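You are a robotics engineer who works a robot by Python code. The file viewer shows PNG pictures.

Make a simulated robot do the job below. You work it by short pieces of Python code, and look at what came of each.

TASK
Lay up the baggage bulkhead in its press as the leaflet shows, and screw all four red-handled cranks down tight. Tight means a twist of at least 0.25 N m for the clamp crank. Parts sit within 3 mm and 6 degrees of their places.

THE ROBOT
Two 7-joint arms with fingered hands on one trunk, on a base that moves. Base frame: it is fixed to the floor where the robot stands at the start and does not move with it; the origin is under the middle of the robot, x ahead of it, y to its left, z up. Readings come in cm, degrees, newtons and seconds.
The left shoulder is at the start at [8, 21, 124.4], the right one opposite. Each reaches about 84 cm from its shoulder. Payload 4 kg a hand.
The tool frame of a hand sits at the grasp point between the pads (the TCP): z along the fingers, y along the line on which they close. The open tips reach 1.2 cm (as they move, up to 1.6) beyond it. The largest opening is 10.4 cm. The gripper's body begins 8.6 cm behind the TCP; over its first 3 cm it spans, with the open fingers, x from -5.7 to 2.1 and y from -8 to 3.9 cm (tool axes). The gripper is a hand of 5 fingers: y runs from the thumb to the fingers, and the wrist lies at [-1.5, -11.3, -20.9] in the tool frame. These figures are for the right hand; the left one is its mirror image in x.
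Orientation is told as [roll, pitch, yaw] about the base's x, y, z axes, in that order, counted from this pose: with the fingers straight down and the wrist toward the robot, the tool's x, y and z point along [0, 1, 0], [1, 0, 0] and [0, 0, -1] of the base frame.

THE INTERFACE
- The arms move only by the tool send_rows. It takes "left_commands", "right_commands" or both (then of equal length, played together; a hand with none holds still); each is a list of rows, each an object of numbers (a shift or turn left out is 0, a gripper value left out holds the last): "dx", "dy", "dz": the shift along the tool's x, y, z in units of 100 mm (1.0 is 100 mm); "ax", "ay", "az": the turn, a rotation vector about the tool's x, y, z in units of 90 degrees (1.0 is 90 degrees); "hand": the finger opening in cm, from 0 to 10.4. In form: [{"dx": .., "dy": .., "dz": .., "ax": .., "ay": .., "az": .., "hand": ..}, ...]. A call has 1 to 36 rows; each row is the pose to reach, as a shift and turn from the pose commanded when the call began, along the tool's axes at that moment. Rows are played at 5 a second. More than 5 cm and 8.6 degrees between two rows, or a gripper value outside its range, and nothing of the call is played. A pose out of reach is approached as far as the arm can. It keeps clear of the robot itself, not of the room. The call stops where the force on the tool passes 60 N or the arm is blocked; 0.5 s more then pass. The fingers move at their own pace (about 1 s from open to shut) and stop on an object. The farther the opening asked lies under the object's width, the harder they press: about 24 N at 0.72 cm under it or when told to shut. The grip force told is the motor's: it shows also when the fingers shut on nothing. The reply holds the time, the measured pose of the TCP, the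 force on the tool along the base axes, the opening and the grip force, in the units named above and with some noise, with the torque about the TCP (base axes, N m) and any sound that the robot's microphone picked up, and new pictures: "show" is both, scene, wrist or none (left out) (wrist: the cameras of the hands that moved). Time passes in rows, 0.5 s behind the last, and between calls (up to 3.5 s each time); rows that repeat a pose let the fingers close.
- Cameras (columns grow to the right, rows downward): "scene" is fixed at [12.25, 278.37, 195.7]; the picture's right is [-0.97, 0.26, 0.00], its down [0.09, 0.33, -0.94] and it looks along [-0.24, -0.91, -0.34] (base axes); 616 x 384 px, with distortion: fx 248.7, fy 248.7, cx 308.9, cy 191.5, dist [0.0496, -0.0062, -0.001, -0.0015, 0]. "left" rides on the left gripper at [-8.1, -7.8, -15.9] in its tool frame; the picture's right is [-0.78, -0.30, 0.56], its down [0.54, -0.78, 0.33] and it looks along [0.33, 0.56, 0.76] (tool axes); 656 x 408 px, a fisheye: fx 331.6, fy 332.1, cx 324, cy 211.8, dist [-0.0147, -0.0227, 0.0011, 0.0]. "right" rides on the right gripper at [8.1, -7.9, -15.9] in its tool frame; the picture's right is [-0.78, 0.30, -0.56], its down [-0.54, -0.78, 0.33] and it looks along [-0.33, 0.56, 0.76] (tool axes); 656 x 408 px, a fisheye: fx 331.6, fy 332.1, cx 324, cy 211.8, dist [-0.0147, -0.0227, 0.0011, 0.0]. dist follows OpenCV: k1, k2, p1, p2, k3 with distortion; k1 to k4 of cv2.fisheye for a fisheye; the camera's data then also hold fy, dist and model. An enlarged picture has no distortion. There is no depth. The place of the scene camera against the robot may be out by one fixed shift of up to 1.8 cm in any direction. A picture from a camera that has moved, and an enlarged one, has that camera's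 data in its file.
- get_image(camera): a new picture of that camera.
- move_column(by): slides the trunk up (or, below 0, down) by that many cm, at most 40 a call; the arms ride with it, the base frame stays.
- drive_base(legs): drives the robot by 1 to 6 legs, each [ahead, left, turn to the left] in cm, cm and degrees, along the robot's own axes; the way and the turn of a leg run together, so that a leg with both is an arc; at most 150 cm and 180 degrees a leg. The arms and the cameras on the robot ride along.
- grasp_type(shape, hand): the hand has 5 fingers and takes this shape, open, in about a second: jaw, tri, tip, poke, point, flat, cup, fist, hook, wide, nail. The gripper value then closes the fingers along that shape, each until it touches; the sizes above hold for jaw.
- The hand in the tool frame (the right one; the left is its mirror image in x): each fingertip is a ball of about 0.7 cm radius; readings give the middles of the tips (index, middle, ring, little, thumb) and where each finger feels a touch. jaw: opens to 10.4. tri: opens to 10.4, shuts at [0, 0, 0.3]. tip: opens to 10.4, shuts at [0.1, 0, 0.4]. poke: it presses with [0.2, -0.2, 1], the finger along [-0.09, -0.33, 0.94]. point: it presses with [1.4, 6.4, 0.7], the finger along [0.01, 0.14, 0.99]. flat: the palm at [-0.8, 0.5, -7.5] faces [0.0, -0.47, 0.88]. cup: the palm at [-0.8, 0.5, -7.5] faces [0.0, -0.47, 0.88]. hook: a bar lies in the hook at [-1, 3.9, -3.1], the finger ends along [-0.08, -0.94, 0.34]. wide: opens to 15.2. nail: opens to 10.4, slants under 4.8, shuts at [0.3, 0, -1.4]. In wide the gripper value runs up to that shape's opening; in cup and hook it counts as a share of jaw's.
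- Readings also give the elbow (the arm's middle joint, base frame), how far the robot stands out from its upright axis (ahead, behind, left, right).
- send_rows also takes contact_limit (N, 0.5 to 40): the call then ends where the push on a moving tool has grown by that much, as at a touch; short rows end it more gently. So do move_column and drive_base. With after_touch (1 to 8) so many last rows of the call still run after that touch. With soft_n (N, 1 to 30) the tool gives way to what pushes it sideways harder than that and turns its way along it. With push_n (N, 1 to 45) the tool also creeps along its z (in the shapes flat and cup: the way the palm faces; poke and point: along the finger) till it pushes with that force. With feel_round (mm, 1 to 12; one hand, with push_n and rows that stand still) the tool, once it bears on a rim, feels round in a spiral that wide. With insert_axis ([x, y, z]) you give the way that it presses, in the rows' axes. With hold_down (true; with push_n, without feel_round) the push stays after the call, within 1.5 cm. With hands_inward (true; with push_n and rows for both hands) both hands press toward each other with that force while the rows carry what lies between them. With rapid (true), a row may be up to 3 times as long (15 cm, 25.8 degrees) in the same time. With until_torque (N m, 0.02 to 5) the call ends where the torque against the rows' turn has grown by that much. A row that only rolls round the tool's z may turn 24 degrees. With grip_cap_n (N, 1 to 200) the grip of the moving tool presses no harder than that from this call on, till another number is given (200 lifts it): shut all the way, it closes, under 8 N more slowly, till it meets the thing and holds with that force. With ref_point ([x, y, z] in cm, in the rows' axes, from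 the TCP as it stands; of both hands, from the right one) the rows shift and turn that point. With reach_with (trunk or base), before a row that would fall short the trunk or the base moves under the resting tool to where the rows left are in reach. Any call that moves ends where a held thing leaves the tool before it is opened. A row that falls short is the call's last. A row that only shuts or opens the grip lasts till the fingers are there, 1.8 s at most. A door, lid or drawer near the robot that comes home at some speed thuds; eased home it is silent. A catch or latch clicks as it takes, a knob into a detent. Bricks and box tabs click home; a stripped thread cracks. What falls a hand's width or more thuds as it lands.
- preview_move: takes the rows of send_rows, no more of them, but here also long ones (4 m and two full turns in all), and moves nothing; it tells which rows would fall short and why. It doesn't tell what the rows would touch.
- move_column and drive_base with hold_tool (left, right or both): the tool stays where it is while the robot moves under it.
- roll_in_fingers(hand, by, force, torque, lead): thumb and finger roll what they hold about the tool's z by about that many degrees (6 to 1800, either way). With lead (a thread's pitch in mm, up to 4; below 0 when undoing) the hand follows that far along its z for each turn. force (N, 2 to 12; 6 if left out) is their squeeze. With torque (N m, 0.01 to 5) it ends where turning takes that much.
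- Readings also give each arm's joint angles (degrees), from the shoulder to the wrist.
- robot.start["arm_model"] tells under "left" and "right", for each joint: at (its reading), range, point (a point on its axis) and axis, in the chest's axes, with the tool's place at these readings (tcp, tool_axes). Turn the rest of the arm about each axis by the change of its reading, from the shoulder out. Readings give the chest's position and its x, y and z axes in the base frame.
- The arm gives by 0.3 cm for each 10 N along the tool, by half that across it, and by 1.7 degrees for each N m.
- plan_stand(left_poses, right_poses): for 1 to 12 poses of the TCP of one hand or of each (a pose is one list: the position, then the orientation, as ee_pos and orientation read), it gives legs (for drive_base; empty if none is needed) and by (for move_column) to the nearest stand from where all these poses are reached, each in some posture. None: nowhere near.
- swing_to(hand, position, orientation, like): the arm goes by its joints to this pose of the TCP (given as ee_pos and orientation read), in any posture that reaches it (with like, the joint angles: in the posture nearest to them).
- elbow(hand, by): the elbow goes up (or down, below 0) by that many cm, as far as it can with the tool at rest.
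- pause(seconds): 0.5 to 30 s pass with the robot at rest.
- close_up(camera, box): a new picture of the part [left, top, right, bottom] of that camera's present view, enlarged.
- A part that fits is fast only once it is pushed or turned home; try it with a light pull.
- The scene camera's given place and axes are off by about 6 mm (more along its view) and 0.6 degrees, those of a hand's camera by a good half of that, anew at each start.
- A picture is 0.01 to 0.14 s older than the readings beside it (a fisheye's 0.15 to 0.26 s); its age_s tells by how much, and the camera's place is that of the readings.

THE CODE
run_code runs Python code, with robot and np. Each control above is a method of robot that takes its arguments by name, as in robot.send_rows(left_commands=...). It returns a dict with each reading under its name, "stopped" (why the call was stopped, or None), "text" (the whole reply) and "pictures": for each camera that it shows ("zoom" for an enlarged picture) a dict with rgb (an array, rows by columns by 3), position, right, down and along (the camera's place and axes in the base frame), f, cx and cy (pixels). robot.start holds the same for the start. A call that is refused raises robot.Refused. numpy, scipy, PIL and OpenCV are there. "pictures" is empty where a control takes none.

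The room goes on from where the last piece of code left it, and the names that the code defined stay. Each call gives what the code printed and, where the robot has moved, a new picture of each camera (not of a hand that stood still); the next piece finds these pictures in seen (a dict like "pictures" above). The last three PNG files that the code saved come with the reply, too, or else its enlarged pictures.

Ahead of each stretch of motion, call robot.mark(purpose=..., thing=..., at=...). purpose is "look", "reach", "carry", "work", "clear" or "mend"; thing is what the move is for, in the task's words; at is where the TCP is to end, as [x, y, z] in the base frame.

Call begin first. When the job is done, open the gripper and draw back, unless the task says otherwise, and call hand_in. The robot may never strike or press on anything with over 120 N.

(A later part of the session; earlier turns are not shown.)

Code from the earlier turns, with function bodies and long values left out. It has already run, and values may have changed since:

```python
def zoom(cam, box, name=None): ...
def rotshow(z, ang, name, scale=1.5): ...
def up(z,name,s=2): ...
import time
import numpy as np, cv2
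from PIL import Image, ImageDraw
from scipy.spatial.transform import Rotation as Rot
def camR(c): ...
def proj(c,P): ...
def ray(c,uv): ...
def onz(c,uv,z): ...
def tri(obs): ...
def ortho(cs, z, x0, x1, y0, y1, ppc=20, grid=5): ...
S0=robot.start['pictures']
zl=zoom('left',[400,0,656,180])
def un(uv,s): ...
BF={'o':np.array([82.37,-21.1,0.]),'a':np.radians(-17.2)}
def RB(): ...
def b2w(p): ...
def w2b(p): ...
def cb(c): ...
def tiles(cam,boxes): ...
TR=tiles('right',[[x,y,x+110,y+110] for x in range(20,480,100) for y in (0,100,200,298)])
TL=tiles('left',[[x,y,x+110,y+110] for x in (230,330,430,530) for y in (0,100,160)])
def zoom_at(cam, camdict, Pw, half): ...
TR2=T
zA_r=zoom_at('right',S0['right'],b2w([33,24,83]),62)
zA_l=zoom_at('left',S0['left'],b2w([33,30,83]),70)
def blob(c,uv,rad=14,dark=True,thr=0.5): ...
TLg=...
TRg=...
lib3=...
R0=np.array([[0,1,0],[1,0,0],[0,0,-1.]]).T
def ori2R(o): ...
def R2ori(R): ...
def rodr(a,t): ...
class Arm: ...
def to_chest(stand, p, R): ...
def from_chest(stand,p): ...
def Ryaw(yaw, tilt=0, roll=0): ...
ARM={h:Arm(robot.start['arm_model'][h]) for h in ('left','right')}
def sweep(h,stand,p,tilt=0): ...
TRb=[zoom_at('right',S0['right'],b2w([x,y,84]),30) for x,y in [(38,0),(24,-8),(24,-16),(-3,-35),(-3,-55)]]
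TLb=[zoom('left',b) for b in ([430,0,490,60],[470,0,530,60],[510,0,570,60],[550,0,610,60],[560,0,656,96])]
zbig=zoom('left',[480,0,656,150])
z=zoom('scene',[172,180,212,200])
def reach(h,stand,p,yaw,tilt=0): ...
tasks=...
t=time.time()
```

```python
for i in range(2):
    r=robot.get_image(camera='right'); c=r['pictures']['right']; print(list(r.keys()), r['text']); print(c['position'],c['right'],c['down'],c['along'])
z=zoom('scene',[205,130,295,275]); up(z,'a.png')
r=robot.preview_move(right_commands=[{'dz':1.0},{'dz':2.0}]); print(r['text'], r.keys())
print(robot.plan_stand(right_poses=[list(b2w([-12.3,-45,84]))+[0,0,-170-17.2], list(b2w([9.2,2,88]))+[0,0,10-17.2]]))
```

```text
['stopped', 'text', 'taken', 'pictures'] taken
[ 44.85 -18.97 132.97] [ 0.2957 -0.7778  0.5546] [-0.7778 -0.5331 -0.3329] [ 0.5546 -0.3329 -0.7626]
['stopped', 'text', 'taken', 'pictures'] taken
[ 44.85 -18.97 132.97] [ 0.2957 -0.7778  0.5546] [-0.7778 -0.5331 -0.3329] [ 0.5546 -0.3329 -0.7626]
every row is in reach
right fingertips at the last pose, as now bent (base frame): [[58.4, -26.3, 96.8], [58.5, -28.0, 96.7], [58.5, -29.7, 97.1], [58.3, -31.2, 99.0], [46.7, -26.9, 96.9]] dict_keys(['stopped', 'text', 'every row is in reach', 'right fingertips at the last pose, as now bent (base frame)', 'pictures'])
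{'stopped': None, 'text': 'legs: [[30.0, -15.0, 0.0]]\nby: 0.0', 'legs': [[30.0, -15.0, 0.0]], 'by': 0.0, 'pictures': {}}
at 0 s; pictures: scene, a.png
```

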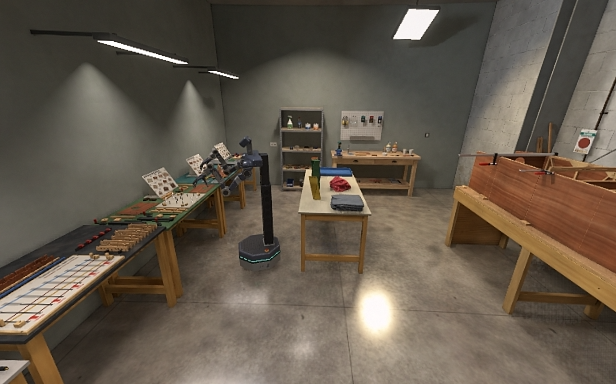

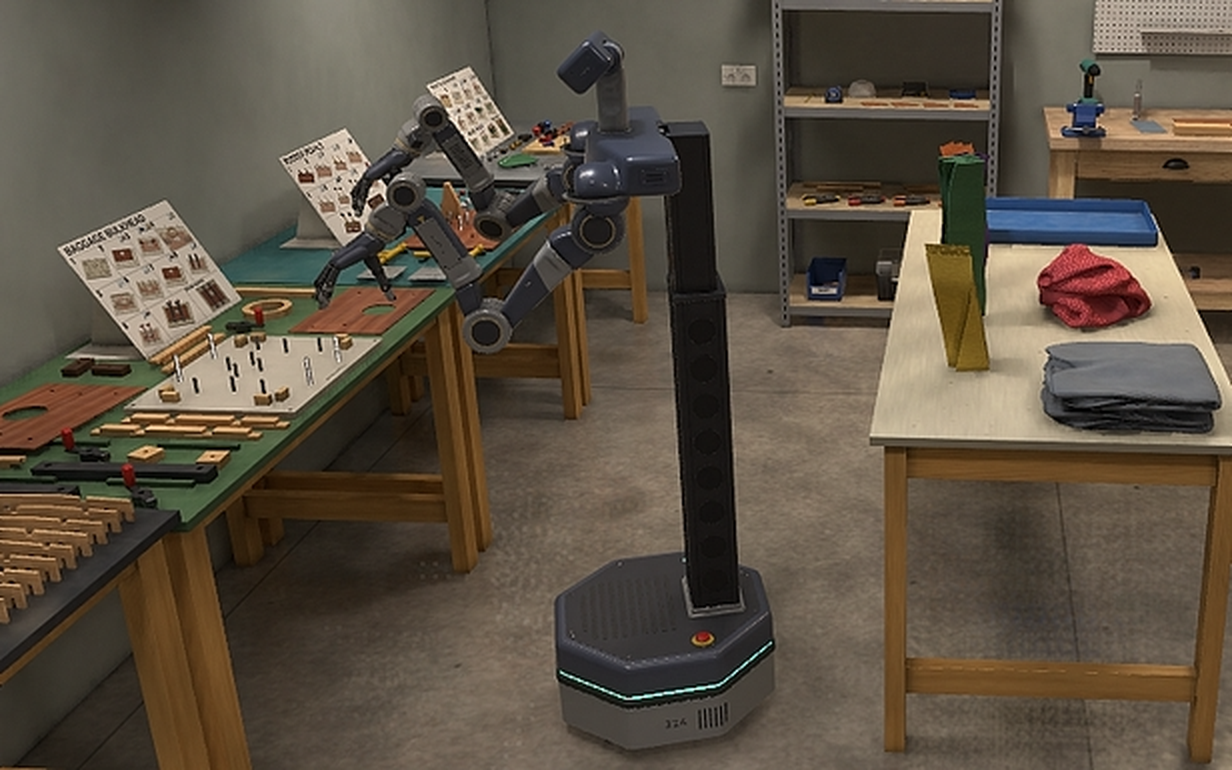

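```python
lib4 = r'''
from scipy.spatial.transform import Slerp
CMD={}; LAST={}; LOG=[]
def upd(r):
    for k,v in r.items():
        if k not in('pictures','text'): LAST[k]=v
    LOG.append({k:v for k,v in r.items() if k!='pictures'})
    return r
def meas(h):
    return w2b(LAST[h+'_ee_pos']), RB().T@ori2R(LAST[h+'_orientation'])
def sync(*hs):
    for h in hs or ('left','right'): CMD[h]=meas(h)
def stand():
    x,y,a=LAST['robot x, y, heading']; p=w2b([x,y,0]); return (p[0],p[1],a-np.degrees(BF['a']),LAST['chest position'][2])
def ypr(R):
    e=Rot.from_matrix(R@R0.T).as_euler('xyz',degrees=True); return np.round([e[2],-e[1],e[0]],2)
def rep(r=None,hs=('left','right'),tips=False):
    if r is not None:
        if r.get('stopped'): print('STOPPED:',r['stopped'])
        known=('ee_pos','orientation','_force','wrist_torque','opening','shape','fingertips','joint angles','elbow','trunk travel','robot x','stands out','chest','time')
        for l in r['text'].split('\n'):
            if not any(k in l.split(':')[0] for k in known): print('  >',l)
    print('t',LAST.get('time'),'stand',np.round(stand(),2))
    for h in hs:
        p,R=meas(h); s='%s p %s ypr %s'%(h,p.round(2),ypr(R))
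        if h in CMD: s+=' | meas-cmd %s %s'%((p-CMD[h][0]).round(2),np.degrees(Rot.from_matrix(R@CMD[h][1].T).as_rotvec()).round(1))
        print(s)
        print('    F',(np.array(LAST[h+'_force'])@RB()).round(1),'T',(np.array(LAST[h+'_wrist_torque'])@RB()).round(2),'open',LAST[h+'_opening'],'grip',LAST[h+'_gripper_force'],LAST[h+'_shape'],'elbow',w2b(LAST[h+'_elbow']).round(0),'q',np.round(LAST[h+'_joint angles']))
        if tips: print('    tips',LAST[h+'_fingertips'])
def mark(purpose,thing,p): robot.mark(purpose=purpose,thing=thing,at=[round(float(v),1) for v in b2w(p)])
def dense(start,wps,blend=4.0):
    # wps: list of (p,R,opening or None); returns dense arrays with rounded corners
    P=[np.array(start[0],float)]+[np.array(w[0],float) for w in wps]; Rs=[start[1]]+[w[1] for w in wps]
    O=[start[2]]
    for w in wps: O.append(O[-1] if len(w)<3 or w[2] is None else w[2])
    n=len(P); sl=Slerp(np.arange(n),Rot.from_matrix(np.array(Rs))); P=np.array(P)
    L=np.linalg.norm(np.diff(P,axis=0),axis=1)
    def at(s):
        s=min(max(s,0),n-1); i=min(int(s),n-2); f=s-i; return P[i]*(1-f)+P[i+1]*f, sl(s), O[i]*(1-f)+O[i+1]*f
    out=[]; fr=lambda i: min(0.5,blend/max(L[i],1e-6))
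    for i in range(n-1):
        a=i+(fr(i) if i>0 else 0); b=i+1-(fr(i) if i<n-2 else 0)
        for s in np.linspace(a,b,40): out.append(at(s))
        if i<n-2:
            A=at(b);B=at(i+1);C=at(i+1+fr(i+1))
            ra=(B[1].inv()*A[1]).as_rotvec(); rc=(B[1].inv()*C[1]).as_rotvec()
            for t in np.linspace(0,1,20):
                w=((1-t)**2,2*t*(1-t),t*t)
                out.append((w[0]*A[0]+w[1]*B[0]+w[2]*C[0], B[1]*Rot.from_rotvec(w[0]*ra+w[2]*rc), w[0]*A[2]+w[1]*B[2]+w[2]*C[2]))
    return np.array([o[0] for o in out]),Rot.concatenate([o[1] for o in out]),np.array([o[2] for o in out])
def timed(D,v=4.0,w=7.5,ramp=3,n=None,count=False):
    P,Rs,O=D
    c=np.maximum.reduce([np.linalg.norm(np.diff(P,axis=0),axis=1)/v,np.degrees((Rs[:-1].inv()*Rs[1:]).magnitude())/w,np.abs(np.diff(O))/2.0])+1e-7
    S=np.concatenate([[0],np.cumsum(c)]); tot=S[-1]
    def prof(N):
        k=np.arange(N)+1.; return np.minimum(1,np.minimum(k,N+1-k)/(ramp+1e-9)) if ramp else np.ones(N)
    if n is None:
        n=1
        while prof(n).sum()<tot-1e-6: n+=1
    if count: return n
    s=np.cumsum(prof(n)); s=s/s[-1]*tot
    idx=np.interp(s,S,np.arange(len(S))); sl=Slerp(np.arange(len(S)),Rs)
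    return [(np.array([np.interp(i,np.arange(len(S)),P[:,k]) for k in range(3)]),sl(min(i,len(S)-1)).as_matrix(),float(np.interp(i,np.arange(len(S)),O))) for i in idx]
OPEN={'left':10.4,'right':10.4}
def torows(h,poses,start=None):
    p0,Rc=start or CMD[h]; rows=[]; o0=OPEN[h]
    for q in poses:
        d=Rc.T@(q[0]-p0)/10; a=np.degrees(Rot.from_matrix(Rc.T@q[1]).as_rotvec())/90
        row=dict(dx=d[0],dy=d[1],dz=d[2],ax=a[0],ay=a[1],az=a[2])
        if len(q)>2 and q[2] is not None and abs(q[2]-o0)>1e-6: row['hand']=float(np.clip(q[2],0,15.2)); o0=q[2]
        rows.append({k:round(float(x),5) for k,x in row.items()})
    return rows
def plan(left=None,right=None,v=4.0,w=7.5,ramp=3,blend=4.0):
    D={h:dense((CMD[h][0],CMD[h][1],OPEN[h]),wp,blend) for h,wp in (('left',left),('right',right)) if wp}
    n=max(timed(d,v,w,ramp,count=True) for d in D.values())
    return {h:timed(d,v,w,ramp,n) for h,d in D.items()}
def check(PL,verbose=True):
    n=len(next(iter(PL.values()))); idx=sorted(set(np.round(np.linspace(0,n-1,min(n,36))).astype(int)))
    r=robot.preview_move(**{h+'_commands':torows(h,[PL[h][i] for i in idx]) for h in PL})
    ok='every row is in reach' in r['text']
    if verbose and not ok: print('PREVIEW:',r['text'])
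    return ok
def simelbow(h,poses,st=None):
    A=ARM[h]; q=np.radians(LAST[h+'_joint angles']); st=st or stand(); out=[]
    for x in poses:
        pc,Rc=to_chest(st,x[0],x[1]); q,ep,er=A.ik(pc,Rc,q,it=12,center=0.05); _,_,P,_=A.fk(q,True); out.append(np.r_[from_chest(st,P[3]),A.margin(q),ep])
    return np.array(out)
def play(PL,show=None,**kw):
    n=len(next(iter(PL.values()))); i=0; r=None
    while i<n:
        m=min(36,n-i)
        # keep each call's turn under 170 degrees
        for h in PL:
            acc=0; Rp=CMD[h][1]
            for j in range(m):
                acc=np.degrees(Rot.from_matrix(CMD[h][1].T@PL[h][i+j][1]).magnitude())
                if acc>178: m=max(1,j); break
        a={h+'_commands':torows(h,PL[h][i:i+m]) for h in PL}
        if show and i+m>=n: a['show']=show
        r=upd(robot.send_rows(**a,**kw))
        if r.get('stopped'):
            for h in PL: CMD[h]=meas(h)
            return r
        for h in PL:
            q=PL[h][i+m-1]; CMD[h]=(np.array(q[0]),q[1])
            for x in PL[h][i:i+m]:
                if len(x)>2 and x[2] is not None: OPEN[h]=x[2]
        i+=m
    return r
def move(left=None,right=None,v=4.0,w=7.5,ramp=3,blend=4.0,force=False,**kw):
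    PL=plan(left,right,v,w,ramp,blend)
    if not check(PL) and not force: raise RuntimeError('preview failed')
    r=play(PL,**kw); rep(r,tuple(PL)); return r
def drive_to(x,y,hd=0,**kw):
    s=stand(); th=np.radians(hd-s[2]); d=Rot.from_euler('z',-s[2],degrees=True).as_matrix()[:2,:2]@np.array([x-s[0],y-s[1]])
    if abs(th)<np.radians(1.0): th=0
    if th: d=np.linalg.solve(np.array([[np.sin(th),-(1-np.cos(th))],[1-np.cos(th),np.sin(th)]])/th,d)
    r=upd(robot.drive_base(legs=[[float(d[0]),float(d[1]),float(np.degrees(th))]],**kw)); sync(); rep(r); return r
def column(by,**kw):
    r=upd(robot.move_column(by=float(by),**kw)); sync(); rep(r); return r
def shape(h,s):
    r=upd(robot.grasp_type(shape=s,hand=h)); OPEN[h]=15.2 if s=='wide' else 10.4; rep(r,(h,),True); return r
def snap(h): return cb(robot.get_image(camera=h)['pictures'][h])
def zat(h,c,P,half):
    uv=proj(c,P); H,W=c['rgb'].shape[:2]
    box=[max(0,uv[0]-half),max(0,uv[1]-half),min(W,uv[0]+half),min(H,uv[1]+half)]
    return cb(robot.close_up(camera=h,box=[int(round(b)) for b in box])['pictures']['zoom'])
'''
open('lib.py','a').write(lib4); exec(lib4)
upd(robot.start); sync(); rep()
START_R=[cb(t) for t in TR+TR2+TRg+TRb]; START_L=[cb(t) for t in TL+TLg+TLb]
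for h in ('left','right'):
    p,R=meas(h); c=cb(S0[h]); print(h,(R.T@(c['position']-p)).round(3),(camR(c)@R).round(4).tolist())
mark('reach','lower skin',[-12.3,-45,84])
r=drive_to(-44,-3,0)
```

```text
t 0.0 stand [-84.89  -3.94  17.2  124.36]
left p [-37.82  27.7  110.97] ypr [17.2 -0.1  0. ] | meas-cmd [0. 0. 0.] [0. 0. 0.]
    F [0.6 0.6 0.2] T [ 0.02 -0.    0.  ] open 10.34 grip 0.1 jaw elbow [-61.  23. 105.] q [  -4.   53.   -1.  100.   -2. -115.    3.]
right p [-26.56 -14.3  117.04] ypr [17.2 -0.   0.2] | meas-cmd [0. 0. 0.] [0. 0. 0.]
    F [-0.3 -0.1 -0.3] T [-0.02  0.02  0.04] open 10.37 grip 0.0 jaw elbow [-45. -31. 112.] q [  35.   68.  -28.   98.   39. -116.   17.]
left [ -8.2    -7.888 -15.956] [[-0.7758, -0.2952, 0.5576], [0.5349, -0.7764, 0.3332], [0.3347, 0.5567, 0.7603]]
right [  7.996  -7.92  -15.902] [[-0.7759, 0.2957, -0.5573], [-0.5343, -0.7778, 0.331], [-0.3356, 0.5546, 0.7614]]
t 3.4 stand [-4.4640e+01 -3.1800e+00 -1.0000e-01  1.2442e+02]
left p [  9.79  12.94 111.01] ypr [-0.2 -0.2  0.1] | meas-cmd [0. 0. 0.] [0. 0. 0.]
    F [ 0.4 -0.3  0.5] T [ 0.   -0.01  0.  ] open 10.34 grip 0.2 jaw elbow [-14.  16. 105.] q [  -4.   53.   -1.  100.   -2. -115.    3.]
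right p [  7.84 -30.51 116.94] ypr [-0.1 -0.2  0.1] | meas-cmd [0. 0. 0.] [0. 0. 0.]
    F [-0.5  0.5 -0.4] T [ 0.02 -0.02 -0.01] open 10.37 grip 0.1 jaw elbow [-15. -41. 111.] q [  35.   68.  -28.   98.   39. -116.   17.]
at 3 s; pictures: scene, right, left
```

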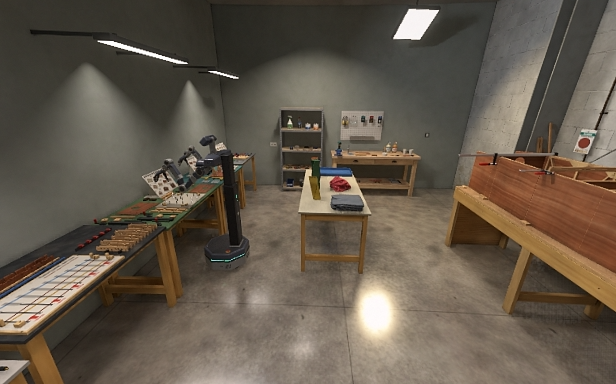

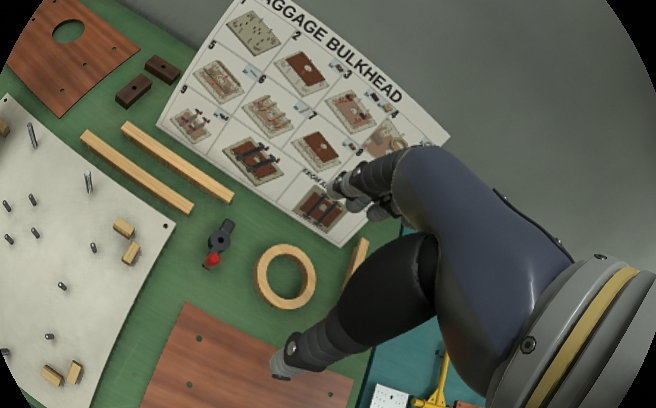

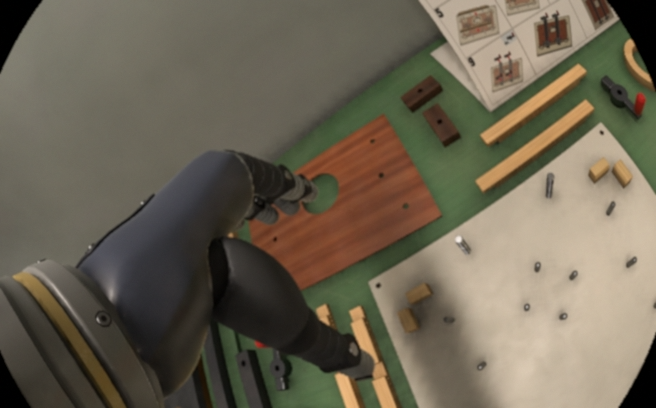

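```python
V1={h:snap(h) for h in ('left','right')}
for h in V1:
    p,R=meas(h); c=V1[h]; print(h,(R.T@(c['position']-p)).round(3),(camR(c)@R).round(4).tolist())
z=zoom('right',[185,45,255,115]); rotshow(z,33,'a.png',1.7)
z=zoom('right',[235,80,300,145]); rotshow(z,33,'b.png',1.7)
z=zoom('right',[215,120,355,245]); rotshow(z,33,'c.png',1.9)
```

```text
left [ -8.201  -7.956 -15.887] [[-0.7757, -0.296, 0.5574], [0.5351, -0.7767, 0.3322], [0.3345, 0.556, 0.7608]]
right [  8.136  -7.954 -15.838] [[-0.7766, 0.2942, -0.5569], [-0.5335, -0.7774, 0.3334], [-0.3348, 0.5561, 0.7607]]
at 3 s; pictures: a.png, b.png, c.png
```

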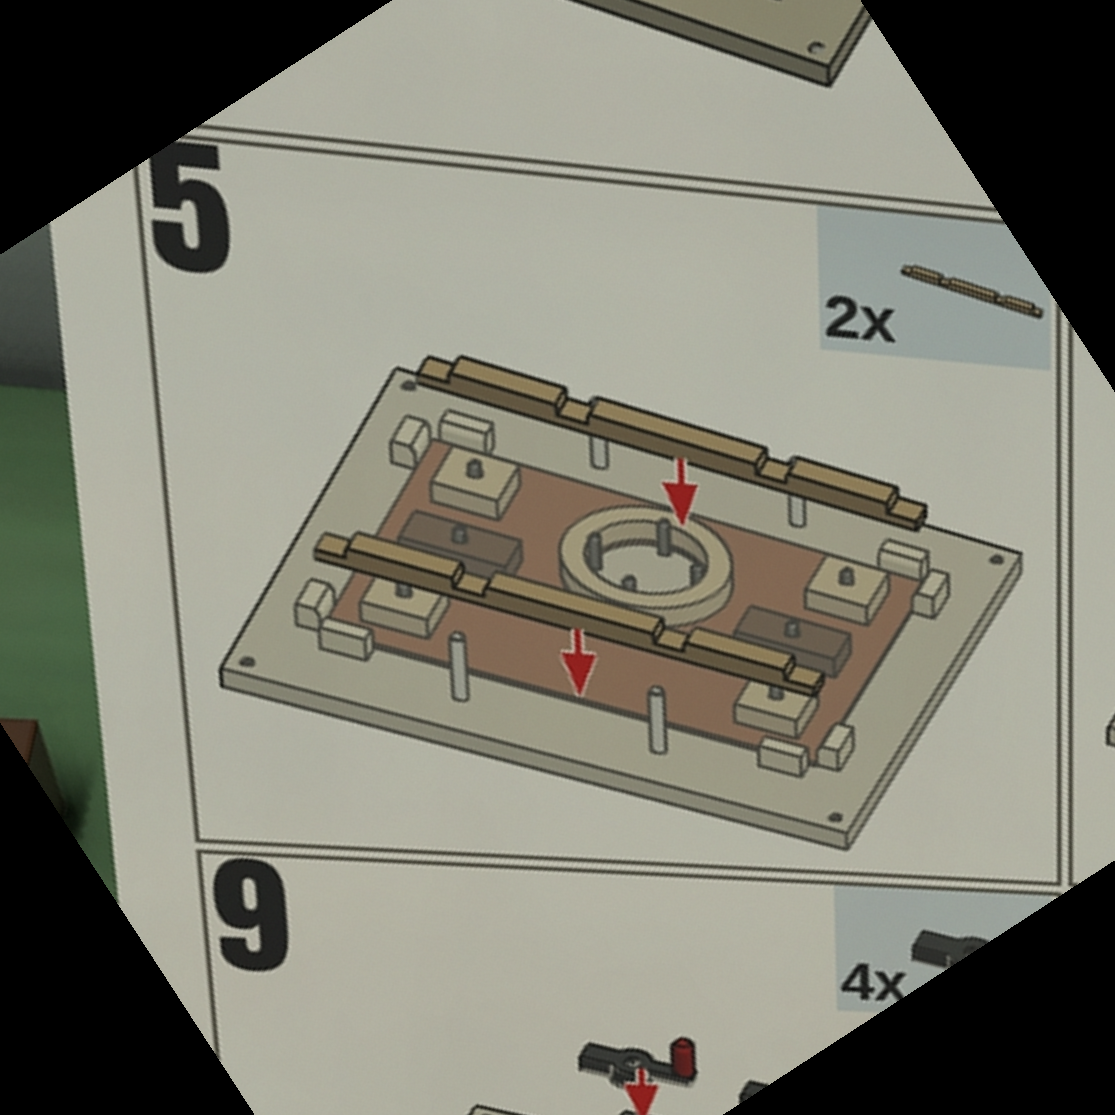

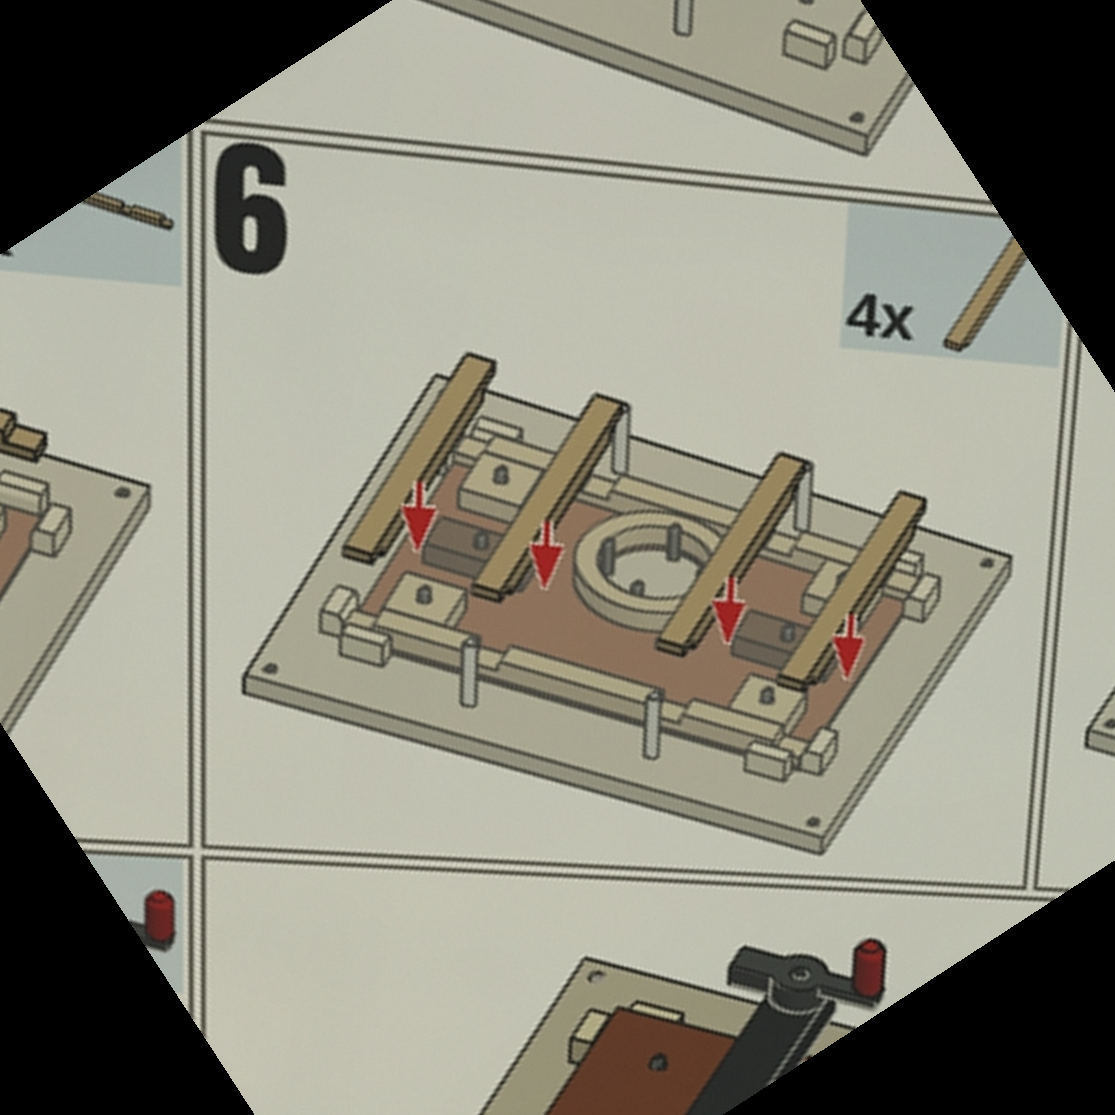

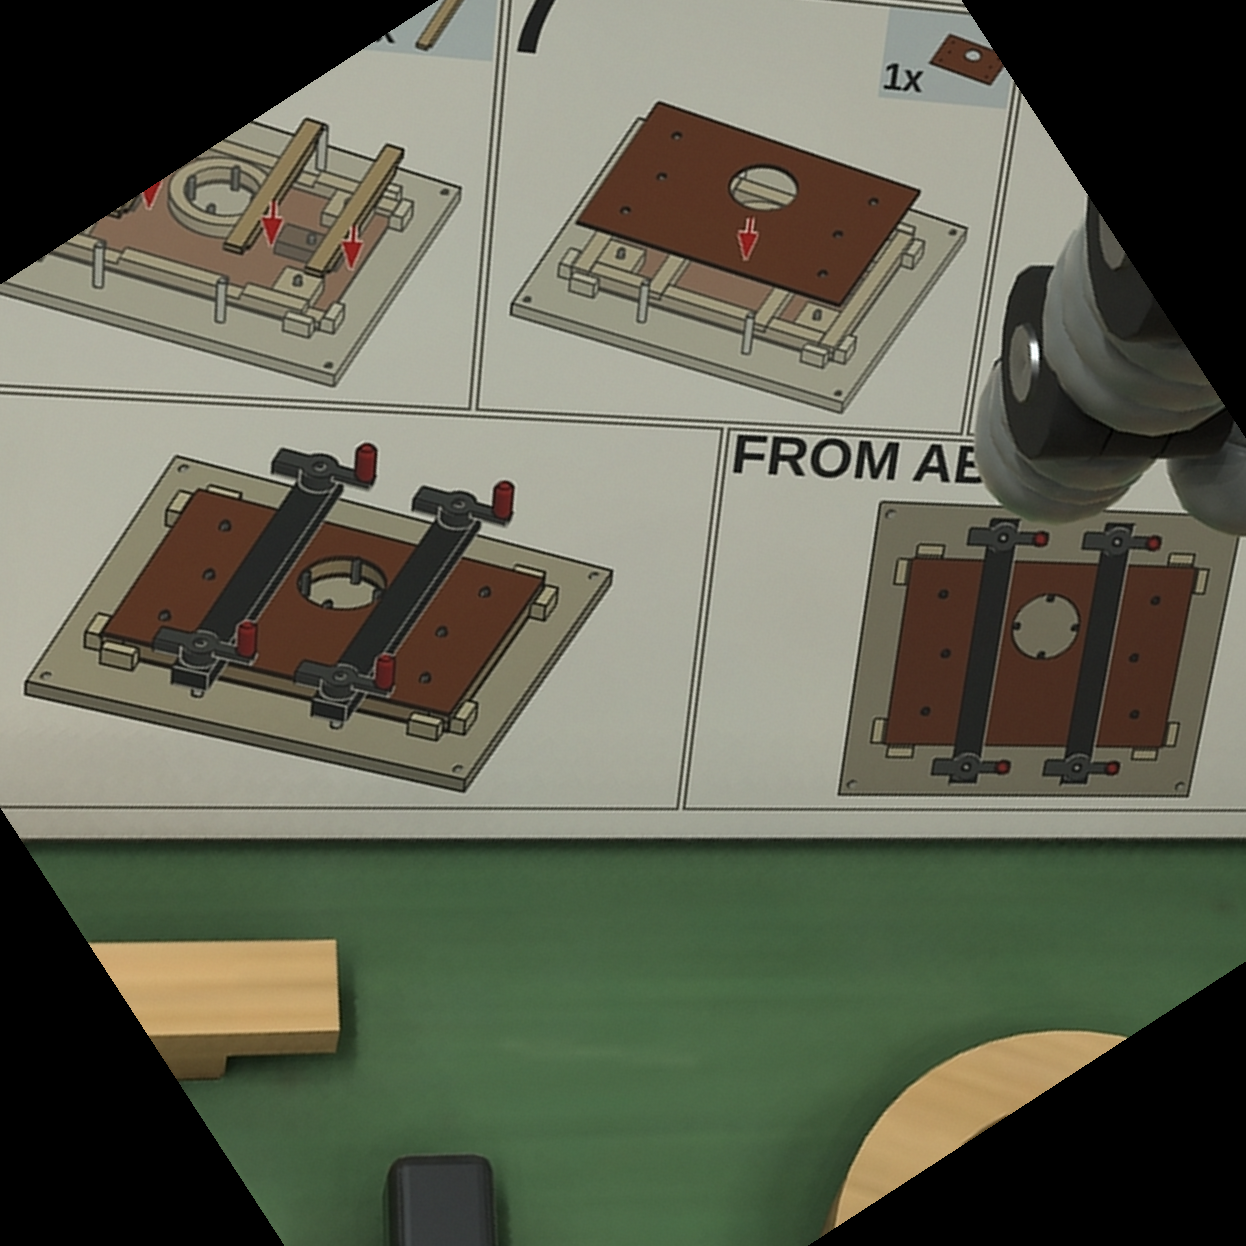

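```python
lib5 = r'''
from scipy.optimize import least_squares
from scipy.ndimage import map_coordinates, gaussian_filter
def sample(c,P,sig=0.7):
    key='_g%g'%sig
    if key not in c: c[key]=np.stack([gaussian_filter(c['rgb'][...,k].astype(np.float32),sig) for k in range(3)],-1)
    uv=proj(c,P); return np.stack([map_coordinates(c[key][...,k],[uv[...,1],uv[...,0]],order=1,mode='nearest') for k in range(3)],-1)
def inview(c,P,m=8):
    uv=proj(c,P); H,W=c['rgb'].shape[:2]
    return (np.array(P)-c['position'])@c['along']>0 and m<uv[0]<W-m and m<uv[1]<H-m
def bestview(cs,P,m=25):
    cs=[c for c in cs if inview(c,P,m)]
    return max(cs,key=lambda c:c['f']) if cs else None
def disc(c,P,rad,search=0.7,sign=1,tol=0.12,arc=None):
    # circle of radius ~rad on the plane z=P[2]; sign=1: darker inside
    P=np.array(P,float); th=np.linspace(0,2*np.pi,48,endpoint=False) if arc is None else np.radians(np.linspace(arc[0],arc[1],48)); U=np.stack([np.cos(th),np.sin(th),0*th],-1)
    if search>0:
        g=np.arange(-search,search+1e-6,0.05); C=P+np.stack(np.meshgrid(g,g,[0],indexing='ij'),-1).reshape(-1,3)
        i_=sample(c,C[:,None]+U*(rad-0.1)).sum(-1); o_=sample(c,C[:,None]+U*(rad+0.1)).sum(-1)
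        d=sign*(o_-i_)/(o_+i_+30) if sign else np.abs(o_-i_)/(o_+i_+30)
        P=C[np.argmax(d.mean(1)+np.percentile(d,25,axis=1))]
    r=rad
    for it in range(2):
        rs=r+np.arange(-tol,tol+1e-6,0.01); I=sample(c,P+U[:,None]*rs[None,:,None])
        G=np.gradient(I.sum(-1),axis=1)*sign if sign else np.linalg.norm(np.gradient(I,axis=1),axis=-1)
        G=gaussian_filter(G,(0,1.5)); k=G.argmax(1); wt=G.max(1); E=P[:2]+U[:,:2]*rs[k][:,None]; wt=np.clip(wt/np.median(np.abs(wt)+1e-6),0,1)
        s=least_squares(lambda x:(np.linalg.norm(E-x[:2],axis=1)-x[2])*wt,[P[0],P[1],r],loss='cauchy',f_scale=0.015)
        P=np.array([s.x[0],s.x[1],P[2]]); r=s.x[2]
    res=np.abs(np.linalg.norm(E-P[:2],axis=1)-r)
    return P,r,float((res<0.03).mean())
'''
open('lib.py','a').write(lib5); exec(lib5)
FE={'sNL':([-16.6,20.05,84.2],.4),'sFL':([16.6,20.05,84.2],.4),'sNR':([-16.6,-20.1,84.2],.4),'sFR':([16.6,-20.1,84.2],.4),
'A_NL':([26.97,36.74,84.05],.47),'A_ML':([34.16,35.06,84.0],.47),'A_FL':([41.5,36.07,84.0],.47),'A_NR':([25.85,11.4,82.92],.47),'A_MR':([33.17,12.38,82.95],.47),'A_FR':([40.4,10.7,82.9],.47),
'S1':([-12.6,42.6,84.2],.47),'S2':([1.1,41.55,84.2],.47),'S3':([34.8,52,84.2],.47),'S4':([46,53.1,84.2],.47),'D1':([34.3,-0.6,84.2],.47),'D2':([42.3,-1.6,84.2],.47),
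'K1':([-8.2,58.5,84.2],.52),'K2':([11.9,42.05,84.2],.52),'K3':([43.5,60,84.2],.52),'K4':([19.8,-29.1,84.2],.52),
'B1n':([-13.4,49.5,84.2],.58),'B1f':([15.6,49.7,84.2],.58),'B2n':([6.9,59.1,84.2],.58),'B2f':([35.9,59.1,84.2],.58),
'B_FL':([4.0,-32.8,82.7],.47),'B_ML':([-3.2,-34.2,82.7],.47),'B_NL':([-10.4,-32.8,82.7],.47),'B_FR':([4.0,-58.2,82.7],.47),'B_MR':([-3.2,-56.8,82.7],.47),'B_NR':([-10.4,-58.2,82.7],.47)}
OBS=[]; VIEWS={}
def observe(vid,h,c,names=None,pool=None,minq=0.6,search=0.7,verbose=True):
    VIEWS[vid]=(h,{k:c[k] for k in ('position','right','down','along')}); out=[]
    for n in names or FE:
        P,rad=FE[n]; P=np.array(P,float)
        if pool is not None: z=bestview(pool,P)
        elif inview(c,P,10):
            half=max(22,int(1.8*331/np.linalg.norm(P-c['position']))+10); z=zat(h,c,P,half)
        else: z=None
        if z is None or not inview(z,P,10): continue
        Q,r,q=disc(z,P,rad,search)
        if q>=minq and abs(r-rad)<0.09:
            d=Q-z['position']; OBS.append((vid,n,d/np.linalg.norm(d))); out.append('%s %s r%.2f q%.2f'%(n,(Q-P)[:2].round(2),r,q))
    if verbose: print(vid,len(out),'; '.join(out))
observe('L0','left',cb(S0['left']),pool=START_L+[cb(zl),cb(zA_l)])
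observe('R0','right',cb(S0['right']),pool=START_R+[cb(zA_r)])
observe('L1','left',V1['left']); observe('R1','right',V1['right'])
Image.fromarray(V1['right']['rgb']).save('a.png')
```

```text
L0 18 sNL [0.18 0.03] r0.40 q1.00; sFL [0.14 0.02] r0.40 q1.00; sFR [ 0.1  -0.09] r0.37 q0.60; A_NL [0.18 0.04] r0.48 q0.98; A_ML [0.16 0.03] r0.47 q0.94; A_FL [0.25 0.06] r0.47 q0.88; A_NR [ 0.19 -0.01] r0.47 q1.00; A_MR [0.25 0.01] r0.46 q0.83; S1 [0.12 0.01] r0.46 q1.00; S2 [0.12 0.01] r0.46 q1.00; S3 [0.21 0.05] r0.45 q0.98; S4 [0.14 0.03] r0.45 q0.96; K2 [0.2  0.01] r0.53 q1.00; K3 [0.21 0.11] r0.52 q0.96; K4 [0.08 0.09] r0.50 q0.73; B1f [ 0.18 -0.03] r0.58 q0.98; B2n [ 0.16 -0.11] r0.58 q0.94; B2f [ 0.2  -0.05] r0.58 q0.83
R0 21 sNL [-0.    0.02] r0.41 q1.00; sFL [-0.14 -0.11] r0.41 q1.00; sNR [-0.16 -0.1 ] r0.41 q0.79; A_NL [-0.09 -0.06] r0.49 q0.96; A_ML [-0.16 -0.11] r0.49 q0.85; A_FL [-0.15 -0.11] r0.49 q0.92; A_NR [-0.2 -0.1] r0.49 q0.94; A_MR [-0.22 -0.09] r0.48 q0.92; A_FR [-0.34 -0.12] r0.49 q0.92; S1 [-0.01  0.15] r0.47 q1.00; S2 [-0.02  0.06] r0.47 q1.00; D1 [-0.21 -0.05] r0.46 q1.00; D2 [-0.25  0.01] r0.46 q0.90; K1 [0.07 0.05] r0.53 q1.00; K2 [-0.03  0.06] r0.53 q1.00; B1n [-0.03  0.07] r0.60 q1.00; B1f [-0.16  0.19] r0.59 q1.00; B2n [-0.12  0.2 ] r0.59 q0.96; B_FR [-0.26  0.16] r0.49 q1.00; B_MR [-0.26  0.15] r0.49 q1.00; B_NR [-0.28  0.26] r0.48 q1.00
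L1 11 sFL [ 0.18 -0.34] r0.40 q1.00; sFR [ 0.15 -0.25] r0.40 q1.00; A_ML [ 0.09 -0.36] r0.48 q1.00; A_NR [ 0.09 -0.29] r0.48 q1.00; A_MR [ 0.06 -0.26] r0.48 q1.00; A_FR [-0.04 -0.27] r0.48 q1.00; D1 [ 0.12 -0.19] r0.47 q1.00; D2 [ 0.1 -0.1] r0.46 q1.00; K2 [ 0.07 -0.37] r0.53 q1.00; K4 [-0.09  0.01] r0.52 q1.00; B1f [-0.41 -0.33] r0.59 q1.00
R1 11 sFR [-0.17 -0.22] r0.41 q1.00; A_ML [-0.19 -0.23] r0.49 q0.85; A_NR [-0.2  -0.14] r0.49 q1.00; A_MR [-0.25 -0.12] r0.49 q1.00; A_FR [-0.36 -0.14] r0.49 q1.00; D1 [-0.19 -0.07] r0.47 q1.00; D2 [-0.24  0.01] r0.47 q1.00; K4 [-0.41  0.17] r0.53 q1.00; B_FL [0.16 0.09] r0.49 q1.00; B_ML [0.15 0.18] r0.49 q1.00; B_FR [0.02 0.16] r0.49 q1.00
at 3 s; pictures: a.png
```

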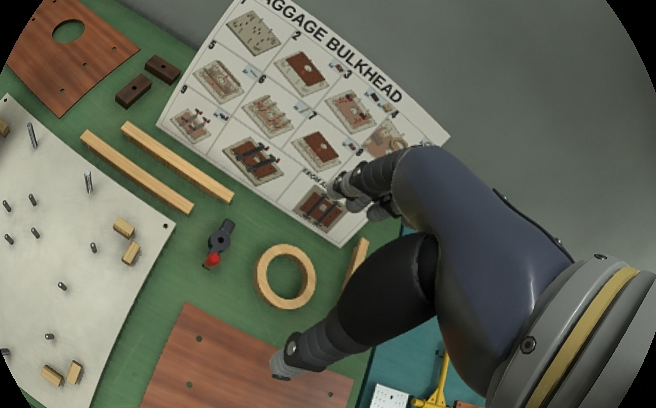

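```python
CAL={'left':np.zeros(6),'right':np.zeros(6)}
def fix(h,c,cal=None):
    if c.get('fixed'): return c
    cal=CAL[h] if cal is None else cal
    M=camR(c); M2=Rot.from_rotvec(np.radians(cal[:3])).as_matrix().T@M
    d=dict(c); d['right'],d['down'],d['along']=M2; d['position']=np.array(c['position'])+cal[3:]@M; d['fixed']=True; d['raw']={k:c[k] for k in ('position','right','down','along')}; return d
ZG={'s':'plate','S':'blk','D':'blk','K':'crank','B1':'bar','B2':'bar','B_':'skinB'}
def zgroup(n):
    for k in ('B1','B2','B_','s','S','D','K'):
        if n.startswith(k): return ZG[k]
    return n
def BA(vsig=(0.02,0.02),extra=None):
    names=sorted({o[1] for o in OBS}); gs=sorted({zgroup(n) for n in names}); vids=list(VIEWS)
    x0=np.concatenate([CAL['left'],CAL['right'],np.array([FE[n][0][:2] for n in names]).ravel(),[np.mean([FE[n][0][2] for n in names if zgroup(n)==g]) for g in gs],np.zeros(6*len(vids))])
    nn=len(names); ni={n:i for i,n in enumerate(names)}; gi=np.array([gs.index(zgroup(n)) for n in names])
    byv={v:[o for o in OBS if o[0]==v] for v in vids}
    dcam={v:np.array([o[2] for o in byv[v]]).reshape(-1,3)@camR(VIEWS[v][1]).T for v in vids}
    idx={v:[ni[o[1]] for o in byv[v]] for v in vids}
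    def un_(x):
        XY=x[12:12+2*nn].reshape(-1,2); Z=x[12+2*nn:12+2*nn+len(gs)]; return np.c_[XY,Z[gi]],Z,x[12+2*nn+len(gs):].reshape(-1,6)
    def f(x,det=False):
        P,Z,E=un_(x); out=[]; D={}
        for k,v in enumerate(vids):
            if not idx[v]: continue
            h,c=VIEWS[v]; cal=(x[:6] if h=='left' else x[6:12])+E[k]; c2=fix(h,c,cal)
            q=(P[idx[v]]-c2['position'])@camR(c2).T; L=np.linalg.norm(q,axis=1,keepdims=True)
            e=q-dcam[v]*L; D[v]=e; out.append((e/(0.006+L*0.0002)).ravel())
        if det: return D
        out+= [x[:12]/0.3,(E/np.repeat(vsig,3)).ravel(),(Z-x0[12+2*nn:12+2*nn+len(gs)])/2.0]
        if extra: out.append(extra(x,dict(zip(names,P))))
        return np.concatenate(out)
    s=least_squares(f,x0,loss='soft_l1',f_scale=2.0); x=s.x; P,Z,E=un_(x)
    cov=np.linalg.pinv(s.jac.T@s.jac); sd=np.sqrt(np.diag(cov))
    CAL['left']=x[:6]; CAL['right']=x[6:12]
    for n in names: FE[n]=(P[ni[n]].copy(),FE[n][1])
    print('L',x[:6].round(3),sd[:6].round(2)); print('R',x[6:12].round(3),sd[6:12].round(2))
    D=f(x,True); print({v:(round(float(np.sqrt((e**2).sum(1).mean())),3),np.round(E[vids.index(v)],2).tolist()) for v,e in D.items()})
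    print({g:round(float(z),2) for g,z in zip(gs,Z)})
    return D
D=BA(vsig=(0.03,0.05))
for n in FE: print(n,np.round(FE[n][0],2),end='; ')
```

```text
L [-0.117  0.159  0.186 -0.084  0.065 -0.089] [0.08 0.06 0.09 0.23 0.22 0.21]
R [-0.055  0.078 -0.02   0.03   0.045  0.064] [0.08 0.07 0.1  0.2  0.2  0.2 ]
{'L0': (0.007, [0.01, -0.01, 0.02, 0.02, -0.01, -0.0]), 'R0': (0.006, [0.0, -0.01, -0.03, -0.05, 0.01, 0.04]), 'L1': (0.005, [-0.01, 0.01, -0.02, -0.02, 0.01, 0.0]), 'R1': (0.006, [-0.0, 0.01, 0.03, 0.05, -0.01, -0.03])}
{'A_FL': 83.73, 'A_FR': 82.68, 'A_ML': 83.69, 'A_MR': 82.75, 'A_NL': 83.79, 'A_NR': 82.7, 'bar': 84.52, 'blk': 83.98, 'crank': 84.11, 'plate': 83.91, 'skinB': 82.36}
sNL [-16.51  20.03  83.91]; sFL [16.67 19.9  83.91]; sNR [-16.65 -20.38  83.91]; sFR [ 16.55 -20.48  83.91]; A_NL [27.03 36.62 83.79]; A_ML [34.23 34.91 83.69]; A_FL [41.54 35.9  83.73]; A_NR [25.8 11.2 82.7]; A_MR [33.09 12.18 82.75]; A_FR [40.24 10.47 82.68]; S1 [-12.56  42.63  83.98]; S2 [ 1.14 41.5  83.98]; S3 [34.77 51.8  83.98]; S4 [45.8  52.82 83.98]; D1 [34.29 -0.78 83.98]; D2 [42.27 -1.71 83.98]; K1 [-8.16 58.24 84.11]; K2 [11.82 41.87 84.11]; K3 [43.15 59.67 84.11]; K4 [ 19.44 -29.13  84.11]; B1n [-13.63  48.8   84.52]; B1f [14.93 49.14 84.52]; B2n [ 6.36 58.41 84.52]; B2f [34.88 58.27 84.52]; B_FL [  4.19 -32.95  82.36]; B_ML [ -3.07 -34.26  82.36]; B_NL [-10.4 -32.8  82.7]; B_FR [  4.02 -58.49  82.36]; B_MR [ -3.22 -57.1   82.36]; B_NR [-10.49 -58.39  82.36];
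at 3 s; pictures: none, as the robot has not moved
```

```python
lib6 = r'''
def seg(a,b,step=0.25,trim=0.15):
    a=np.array(a,float);b=np.array(b,float);L=np.linalg.norm(b-a);t=(b-a)/L;n=max(2,int(L/step))
    s=np.linspace(trim,L-trim,n); return a+s[:,None]*t,np.tile(t,(n,1))
def circ(c,r,n=32,a0=0,a1=2*np.pi):
    th=np.linspace(a0,a1,n,endpoint=False); return np.array(c,float)+r*np.stack([np.cos(th),np.sin(th),0*th],-1),np.stack([-np.sin(th),np.cos(th),0*th],-1)
def cat(L): return np.concatenate([l[0] for l in L]),np.concatenate([l[1] for l in L])
def rect(x0,x1,y0,y1,z,step=0.25): return cat([seg([x0,y0,z],[x1,y0,z],step),seg([x1,y0,z],[x1,y1,z],step),seg([x1,y1,z],[x0,y1,z],step),seg([x0,y1,z],[x0,y0,z],step)])
def boxedges(cam,x0,x1,y0,y1,z0,z1,step=0.25,bottom=True):
    L=[rect(x0,x1,y0,y1,z1,step)]; vx=[x for x,v in((x0,cam[0]<x0-1),(x1,cam[0]>x1+1)) if v]; vy=[y for y,v in((y0,cam[1]<y0-1),(y1,cam[1]>y1+1)) if v]
    for x in (x0,x1):
        for y in (y0,y1):
            if x in vx or y in vy: L.append(seg([x,y,z0],[x,y,z1],step))
    if bottom:
        for x in vx: L.append(seg([x,y0,z0],[x,y1,z0],step))
        for y in vy: L.append(seg([x0,y,z0],[x1,y,z0],step))
    return cat(L)
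def cylsil(cam,c,r,z0,z1,r1=None,step=0.2):
    d=np.array(cam[:2])-np.array(c[:2]); d/=np.linalg.norm(d); n=np.array([-d[1],d[0]]); r1=r if r1 is None else r1
    return cat([seg([*(np.array(c[:2])+s*r*n),z0],[*(np.array(c[:2])+s*r1*n),z1],step,0.05) for s in (1,-1)]),np.arctan2(d[1],d[0])
def pose2T(x): return np.array(x[:3],float),Rot.from_euler('xyz',[x[5],x[4],x[3]],degrees=True).as_matrix()
def T2pose(p,R):
    e=Rot.from_matrix(R).as_euler('xyz',degrees=True); return np.array([*p,e[2],e[1],e[0]])
def fitpose(views,model,x0,sig,search=(0.4,0.2,0.1,0.06),draw=None,verbose=True,mask=None,mingrad=3.0):
    # x=(x,y,z,yaw,pitch,roll,extra...) ; sig: prior widths (0 = fixed); model(cam_in_part_frame,*extra)->(P,T)
    x=np.array(x0,float); x0=x.copy(); sig=np.array(sig,float); free=np.nonzero(sig>0)[0]
    for S in search:
        data=[]; p,R=pose2T(x)
        for c in views:
            cam=R.T@(c['position']-p); Pm,Tm=model(cam,*x[6:]); P=Pm@R.T+p; T=Tm@R.T
            uv=proj(c,P); t=proj(c,P+0.01*T)-uv; t/=np.linalg.norm(t,axis=1,keepdims=True)+1e-12; n=np.stack([-t[:,1],t[:,0]],-1)
            ppc=c['f']/((P-c['position'])@c['along']) if c.get('model')!='fisheye' else c['f']/np.linalg.norm(P-c['position'],axis=1)
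            H,W=c['rgb'].shape[:2]; ok=(ppc>0)&(uv[:,0]>4)&(uv[:,0]<W-5)&(uv[:,1]>4)&(uv[:,1]<H-5)
            if mask is not None: ok&=mask(c,P)
            if not ok.any(): continue
            if '_g1' not in c: c['_g1']=np.stack([gaussian_filter(c['rgb'][...,k].astype(np.float32),1.0) for k in range(3)],-1)
            K=max(2.5,S*np.median(ppc[ok])); s=np.linspace(-K,K,int(4*K)+1); ds=s[1]-s[0]
            I=0
            for tt in (-1.5,0,1.5):
                q=uv[:,None]+n[:,None]*s[None,:,None]+tt*t[:,None]
                I=I+np.stack([map_coordinates(c['_g1'][...,k],[q[...,1],q[...,0]],order=1,mode='nearest') for k in range(3)],-1)/3
            G=np.linalg.norm(np.gradient(I,ds,axis=1),axis=-1); pk=np.zeros_like(G,bool); pk[:,1:-1]=(G[:,1:-1]>=G[:,:-2])&(G[:,1:-1]>G[:,2:])
            sc=np.minimum(G,12+0.15*G)*pk*np.exp(-0.5*(s/(0.7*K))**2); k=np.clip(sc.argmax(1),1,len(s)-2); i=np.arange(len(k))
            a,b,cc=G[i,k-1],G[i,k],G[i,k+1]; off=s[k]+ds*np.clip(0.5*(a-cc)/(a-2*b+cc-1e-9),-.5,.5)
            w=np.clip(b/8,0,1)*(b>mingrad)*(sc.max(1)>0)*ok
            data.append((c,cam,uv+n*off[:,None],n,w,ppc,ok))
        def f(y,det=False):
            xx=x.copy(); xx[free]=y; p,R=pose2T(xx); out=[]
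            for c,cam,E,n,w,ppc,ok in data:
                Pm,_=model(cam,*xx[6:]) if len(xx)>6 else cache[id(c)]
                if len(Pm)!=len(E): Pm=cache[id(c)][0]
                e=((proj(c,Pm@R.T+p)-E)*n).sum(1)/np.where(ok,ppc,1); e=np.where(ok,e,0); out.append(e if det else e*w/(S/6))
            if det: return out
            return np.concatenate(out+[(y-x0[free])/sig[free]])
        cache={id(d[0]):model(d[1],*x[6:]) for d in data}
        s_=least_squares(f,x[free],loss='cauchy',f_scale=1.0,diff_step=None,x_scale=np.where(sig[free]>0,np.minimum(sig[free],1),1)); es=f(s_.x,True); x[free]=s_.x
    inl=[(int(((np.abs(e)<0.025)&(d[4]>0)).sum()),int(d[6].sum())) for e,d in zip(es,data)]
    if verbose: print('fit',x.round(2).tolist(),'inliers',inl)
    if draw: overlay([d[0] for d in data],[(model,x)],draw)
    return x
def overlay(views,items,name,size=None,cols=None):
    ims=[]; size=size or (1100 if len(views)==1 else 760 if len(views)<=4 else 520)
    for c in views:
        H,W=c['rgb'].shape[:2]; s=size/max(H,W); im=Image.fromarray(c['rgb']).resize((int(W*s),int(H*s)),Image.BICUBIC); d=ImageDraw.Draw(im)
        for k,(model,x) in enumerate(items):
            p,R=pose2T(x); Pm,_=model(R.T@(c['position']-p),*x[6:]); P=Pm@R.T+p; uv=(proj(c,P)+.5)*s-.5
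            col=[(0,255,255),(255,0,255),(255,255,0),(0,255,0)][k%4]
            for (u,v),PP in zip(uv,P):
                if (PP-c['position'])@c['along']>0 and 0<=u<im.width and 0<=v<im.height: d.ellipse([u-1,v-1,u+1,v+1],fill=col)
        ims.append(im)
    cols=cols or (1 if len(ims)==1 else 2 if len(ims)<=4 else 3); rows=(len(ims)+cols-1)//cols; h=max(i.height for i in ims)
    out=Image.new('RGB',(size*cols,h*rows))
    for k,im in enumerate(ims): out.paste(im,((k%cols)*size,(k//cols)*h))
    out.save(name)
def pinmodel(cam,r=0.4,H=3.5,r2=0.2,hc=0.4):
    s,a=cylsil(cam,(0,0),1,0.5,2.8); P=s[0].copy(); P[:,:2]*=r
    return cat([(P,s[1]),circ([0,0,0],r,8,a-1.2,a+1.5),circ([0,0,H],r2,8,a+np.pi-1.0,a+np.pi+1.25)])
def studmodel(cam,r=0.5,H=6.0):
    s,a=cylsil(cam,(0,0),1,1.0,5.6); P=s[0].copy(); P[:,:2]*=r
    return cat([(P,s[1]),circ([0,0,H],r,24)])
def look(h,P,size,c=None):
    c=c or snap(h); half=max(20,size*331/np.linalg.norm(np.array(P)-c['position'])); return fix(h,zat(h,c,P,half))
'''
open('lib.py','a').write(lib6); exec(lib6)
def setpress():
    global PC,PYAW,ZP
    s={n:np.array(FE[n][0]) for n in ('sNL','sFL','sNR','sFR')}; c=np.mean(list(s.values()),0); PC=c[:2]; ZP=c[2]
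    a=s['sFL']-s['sNL']+s['sFR']-s['sNR']; b=s['sNL']-s['sNR']+s['sFL']-s['sFR']
    PYAW=np.degrees((np.arctan2(a[1],a[0])+np.arctan2(-b[0],b[1]))/2); print('press',PC.round(3),round(PYAW,3),round(ZP,3))
def PR(x,y,z=0): return np.r_[PC+Rot.from_euler('z',PYAW,degrees=True).as_matrix()[:2,:2]@np.array([x,y]),ZP+z]
def toPR(p): return np.r_[Rot.from_euler('z',-PYAW,degrees=True).as_matrix()[:2,:2]@(np.array(p[:2])-PC),p[2]-ZP]
setpress()
PINS=[(7.25,12.75),(0,11.35),(-7.25,12.75),(7.25,-12.75),(0,-11.35),(-7.25,-12.75),(7,0),(0,0),(3.5,3.5),(3.5,-3.5)]
FR0=[fix('right',c) for c in START_R]; FL0=[fix('left',c) for c in START_L]
for k,(a,b) in enumerate(PINS):
    P=PR(a,b); vs=[bestview(FR0,P+[0,0,1.7],70)]+[look(h,P+[0,0,1.7],3,V1[h]) for h in V1 if inview(V1[h],P,15)]
    x=fitpose(vs,pinmodel,[*P,0,0,0,.4,3.45,.2],[.5,.5,0,0,0,0,.1,.3,0],search=(0.25,0.12,0.06),verbose=False,draw='a.png' if k==6 else None); print((a,b),len(vs),toPR(x[:3]).round(2),x[6:].round(2))
for k,(a,b) in enumerate([(14.25,6.75),(14.25,-6.75),(-14.25,6.75),(-14.25,-6.75)]):
    P=PR(a,b); vs=[v for v in [bestview(FR0,P+[0,0,4],110),bestview(FL0,P+[0,0,4],110)] if v]+[look(h,P+[0,0,4],4,V1[h]) for h in V1 if inview(V1[h],P,15)]
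    x=fitpose(vs,studmodel,[*P,0,0,0,.5,6.0],[.5,.5,0,0,0,0,.1,.3],search=(0.25,0.12,0.06),verbose=False,draw='b.png' if k==1 else None); print((a,b),len(vs),toPR(x[:3]).round(2),x[6:].round(2))
```

```text
press [ 0.016 -0.236] -0.192 83.906
(7.25, 12.75) 2 [ 7.26 12.7   0.  ] [0.39 3.52 0.2 ]
(0, 11.35) 2 [1.000e-02 1.135e+01 0.000e+00] [0.39 3.53 0.2 ]
(-7.25, 12.75) 1 [-7.17 12.77  0.  ] [0.39 3.45 0.2 ]
(7.25, -12.75) 3 [  7.25 -12.77   0.  ] [0.39 3.5  0.2 ]
(0, -11.35) 3 [ 1.000e-02 -1.142e+01  0.000e+00] [0.39 3.51 0.2 ]
(-7.25, -12.75) 2 [ -7.22 -12.77   0.  ] [0.39 3.51 0.2 ]
(7, 0) 3 [ 7.1  -0.04  0.  ] [0.39 3.23 0.2 ]
(0, 0) 2 [ 0.09 -0.04  0.  ] [0.39 3.23 0.2 ]
(3.5, 3.5) 2 [3.59 3.48 0.  ] [0.39 3.24 0.2 ]
(3.5, -3.5) 3 [ 3.59 -3.56  0.  ] [0.39 3.23 0.2 ]
(14.25, 6.75) 4 [14.24  6.75  0.  ] [0.49 6.04]
(14.25, -6.75) 4 [14.27 -6.81  0.  ] [0.49 6.13]
(-14.25, 6.75) 2 [-14.26   6.8    0.  ] [0.49 5.98]
(-14.25, -6.75) 1 [-14.22  -6.81   0.  ] [0.47 6.  ]
at 3 s; pictures: a.png, b.png
```

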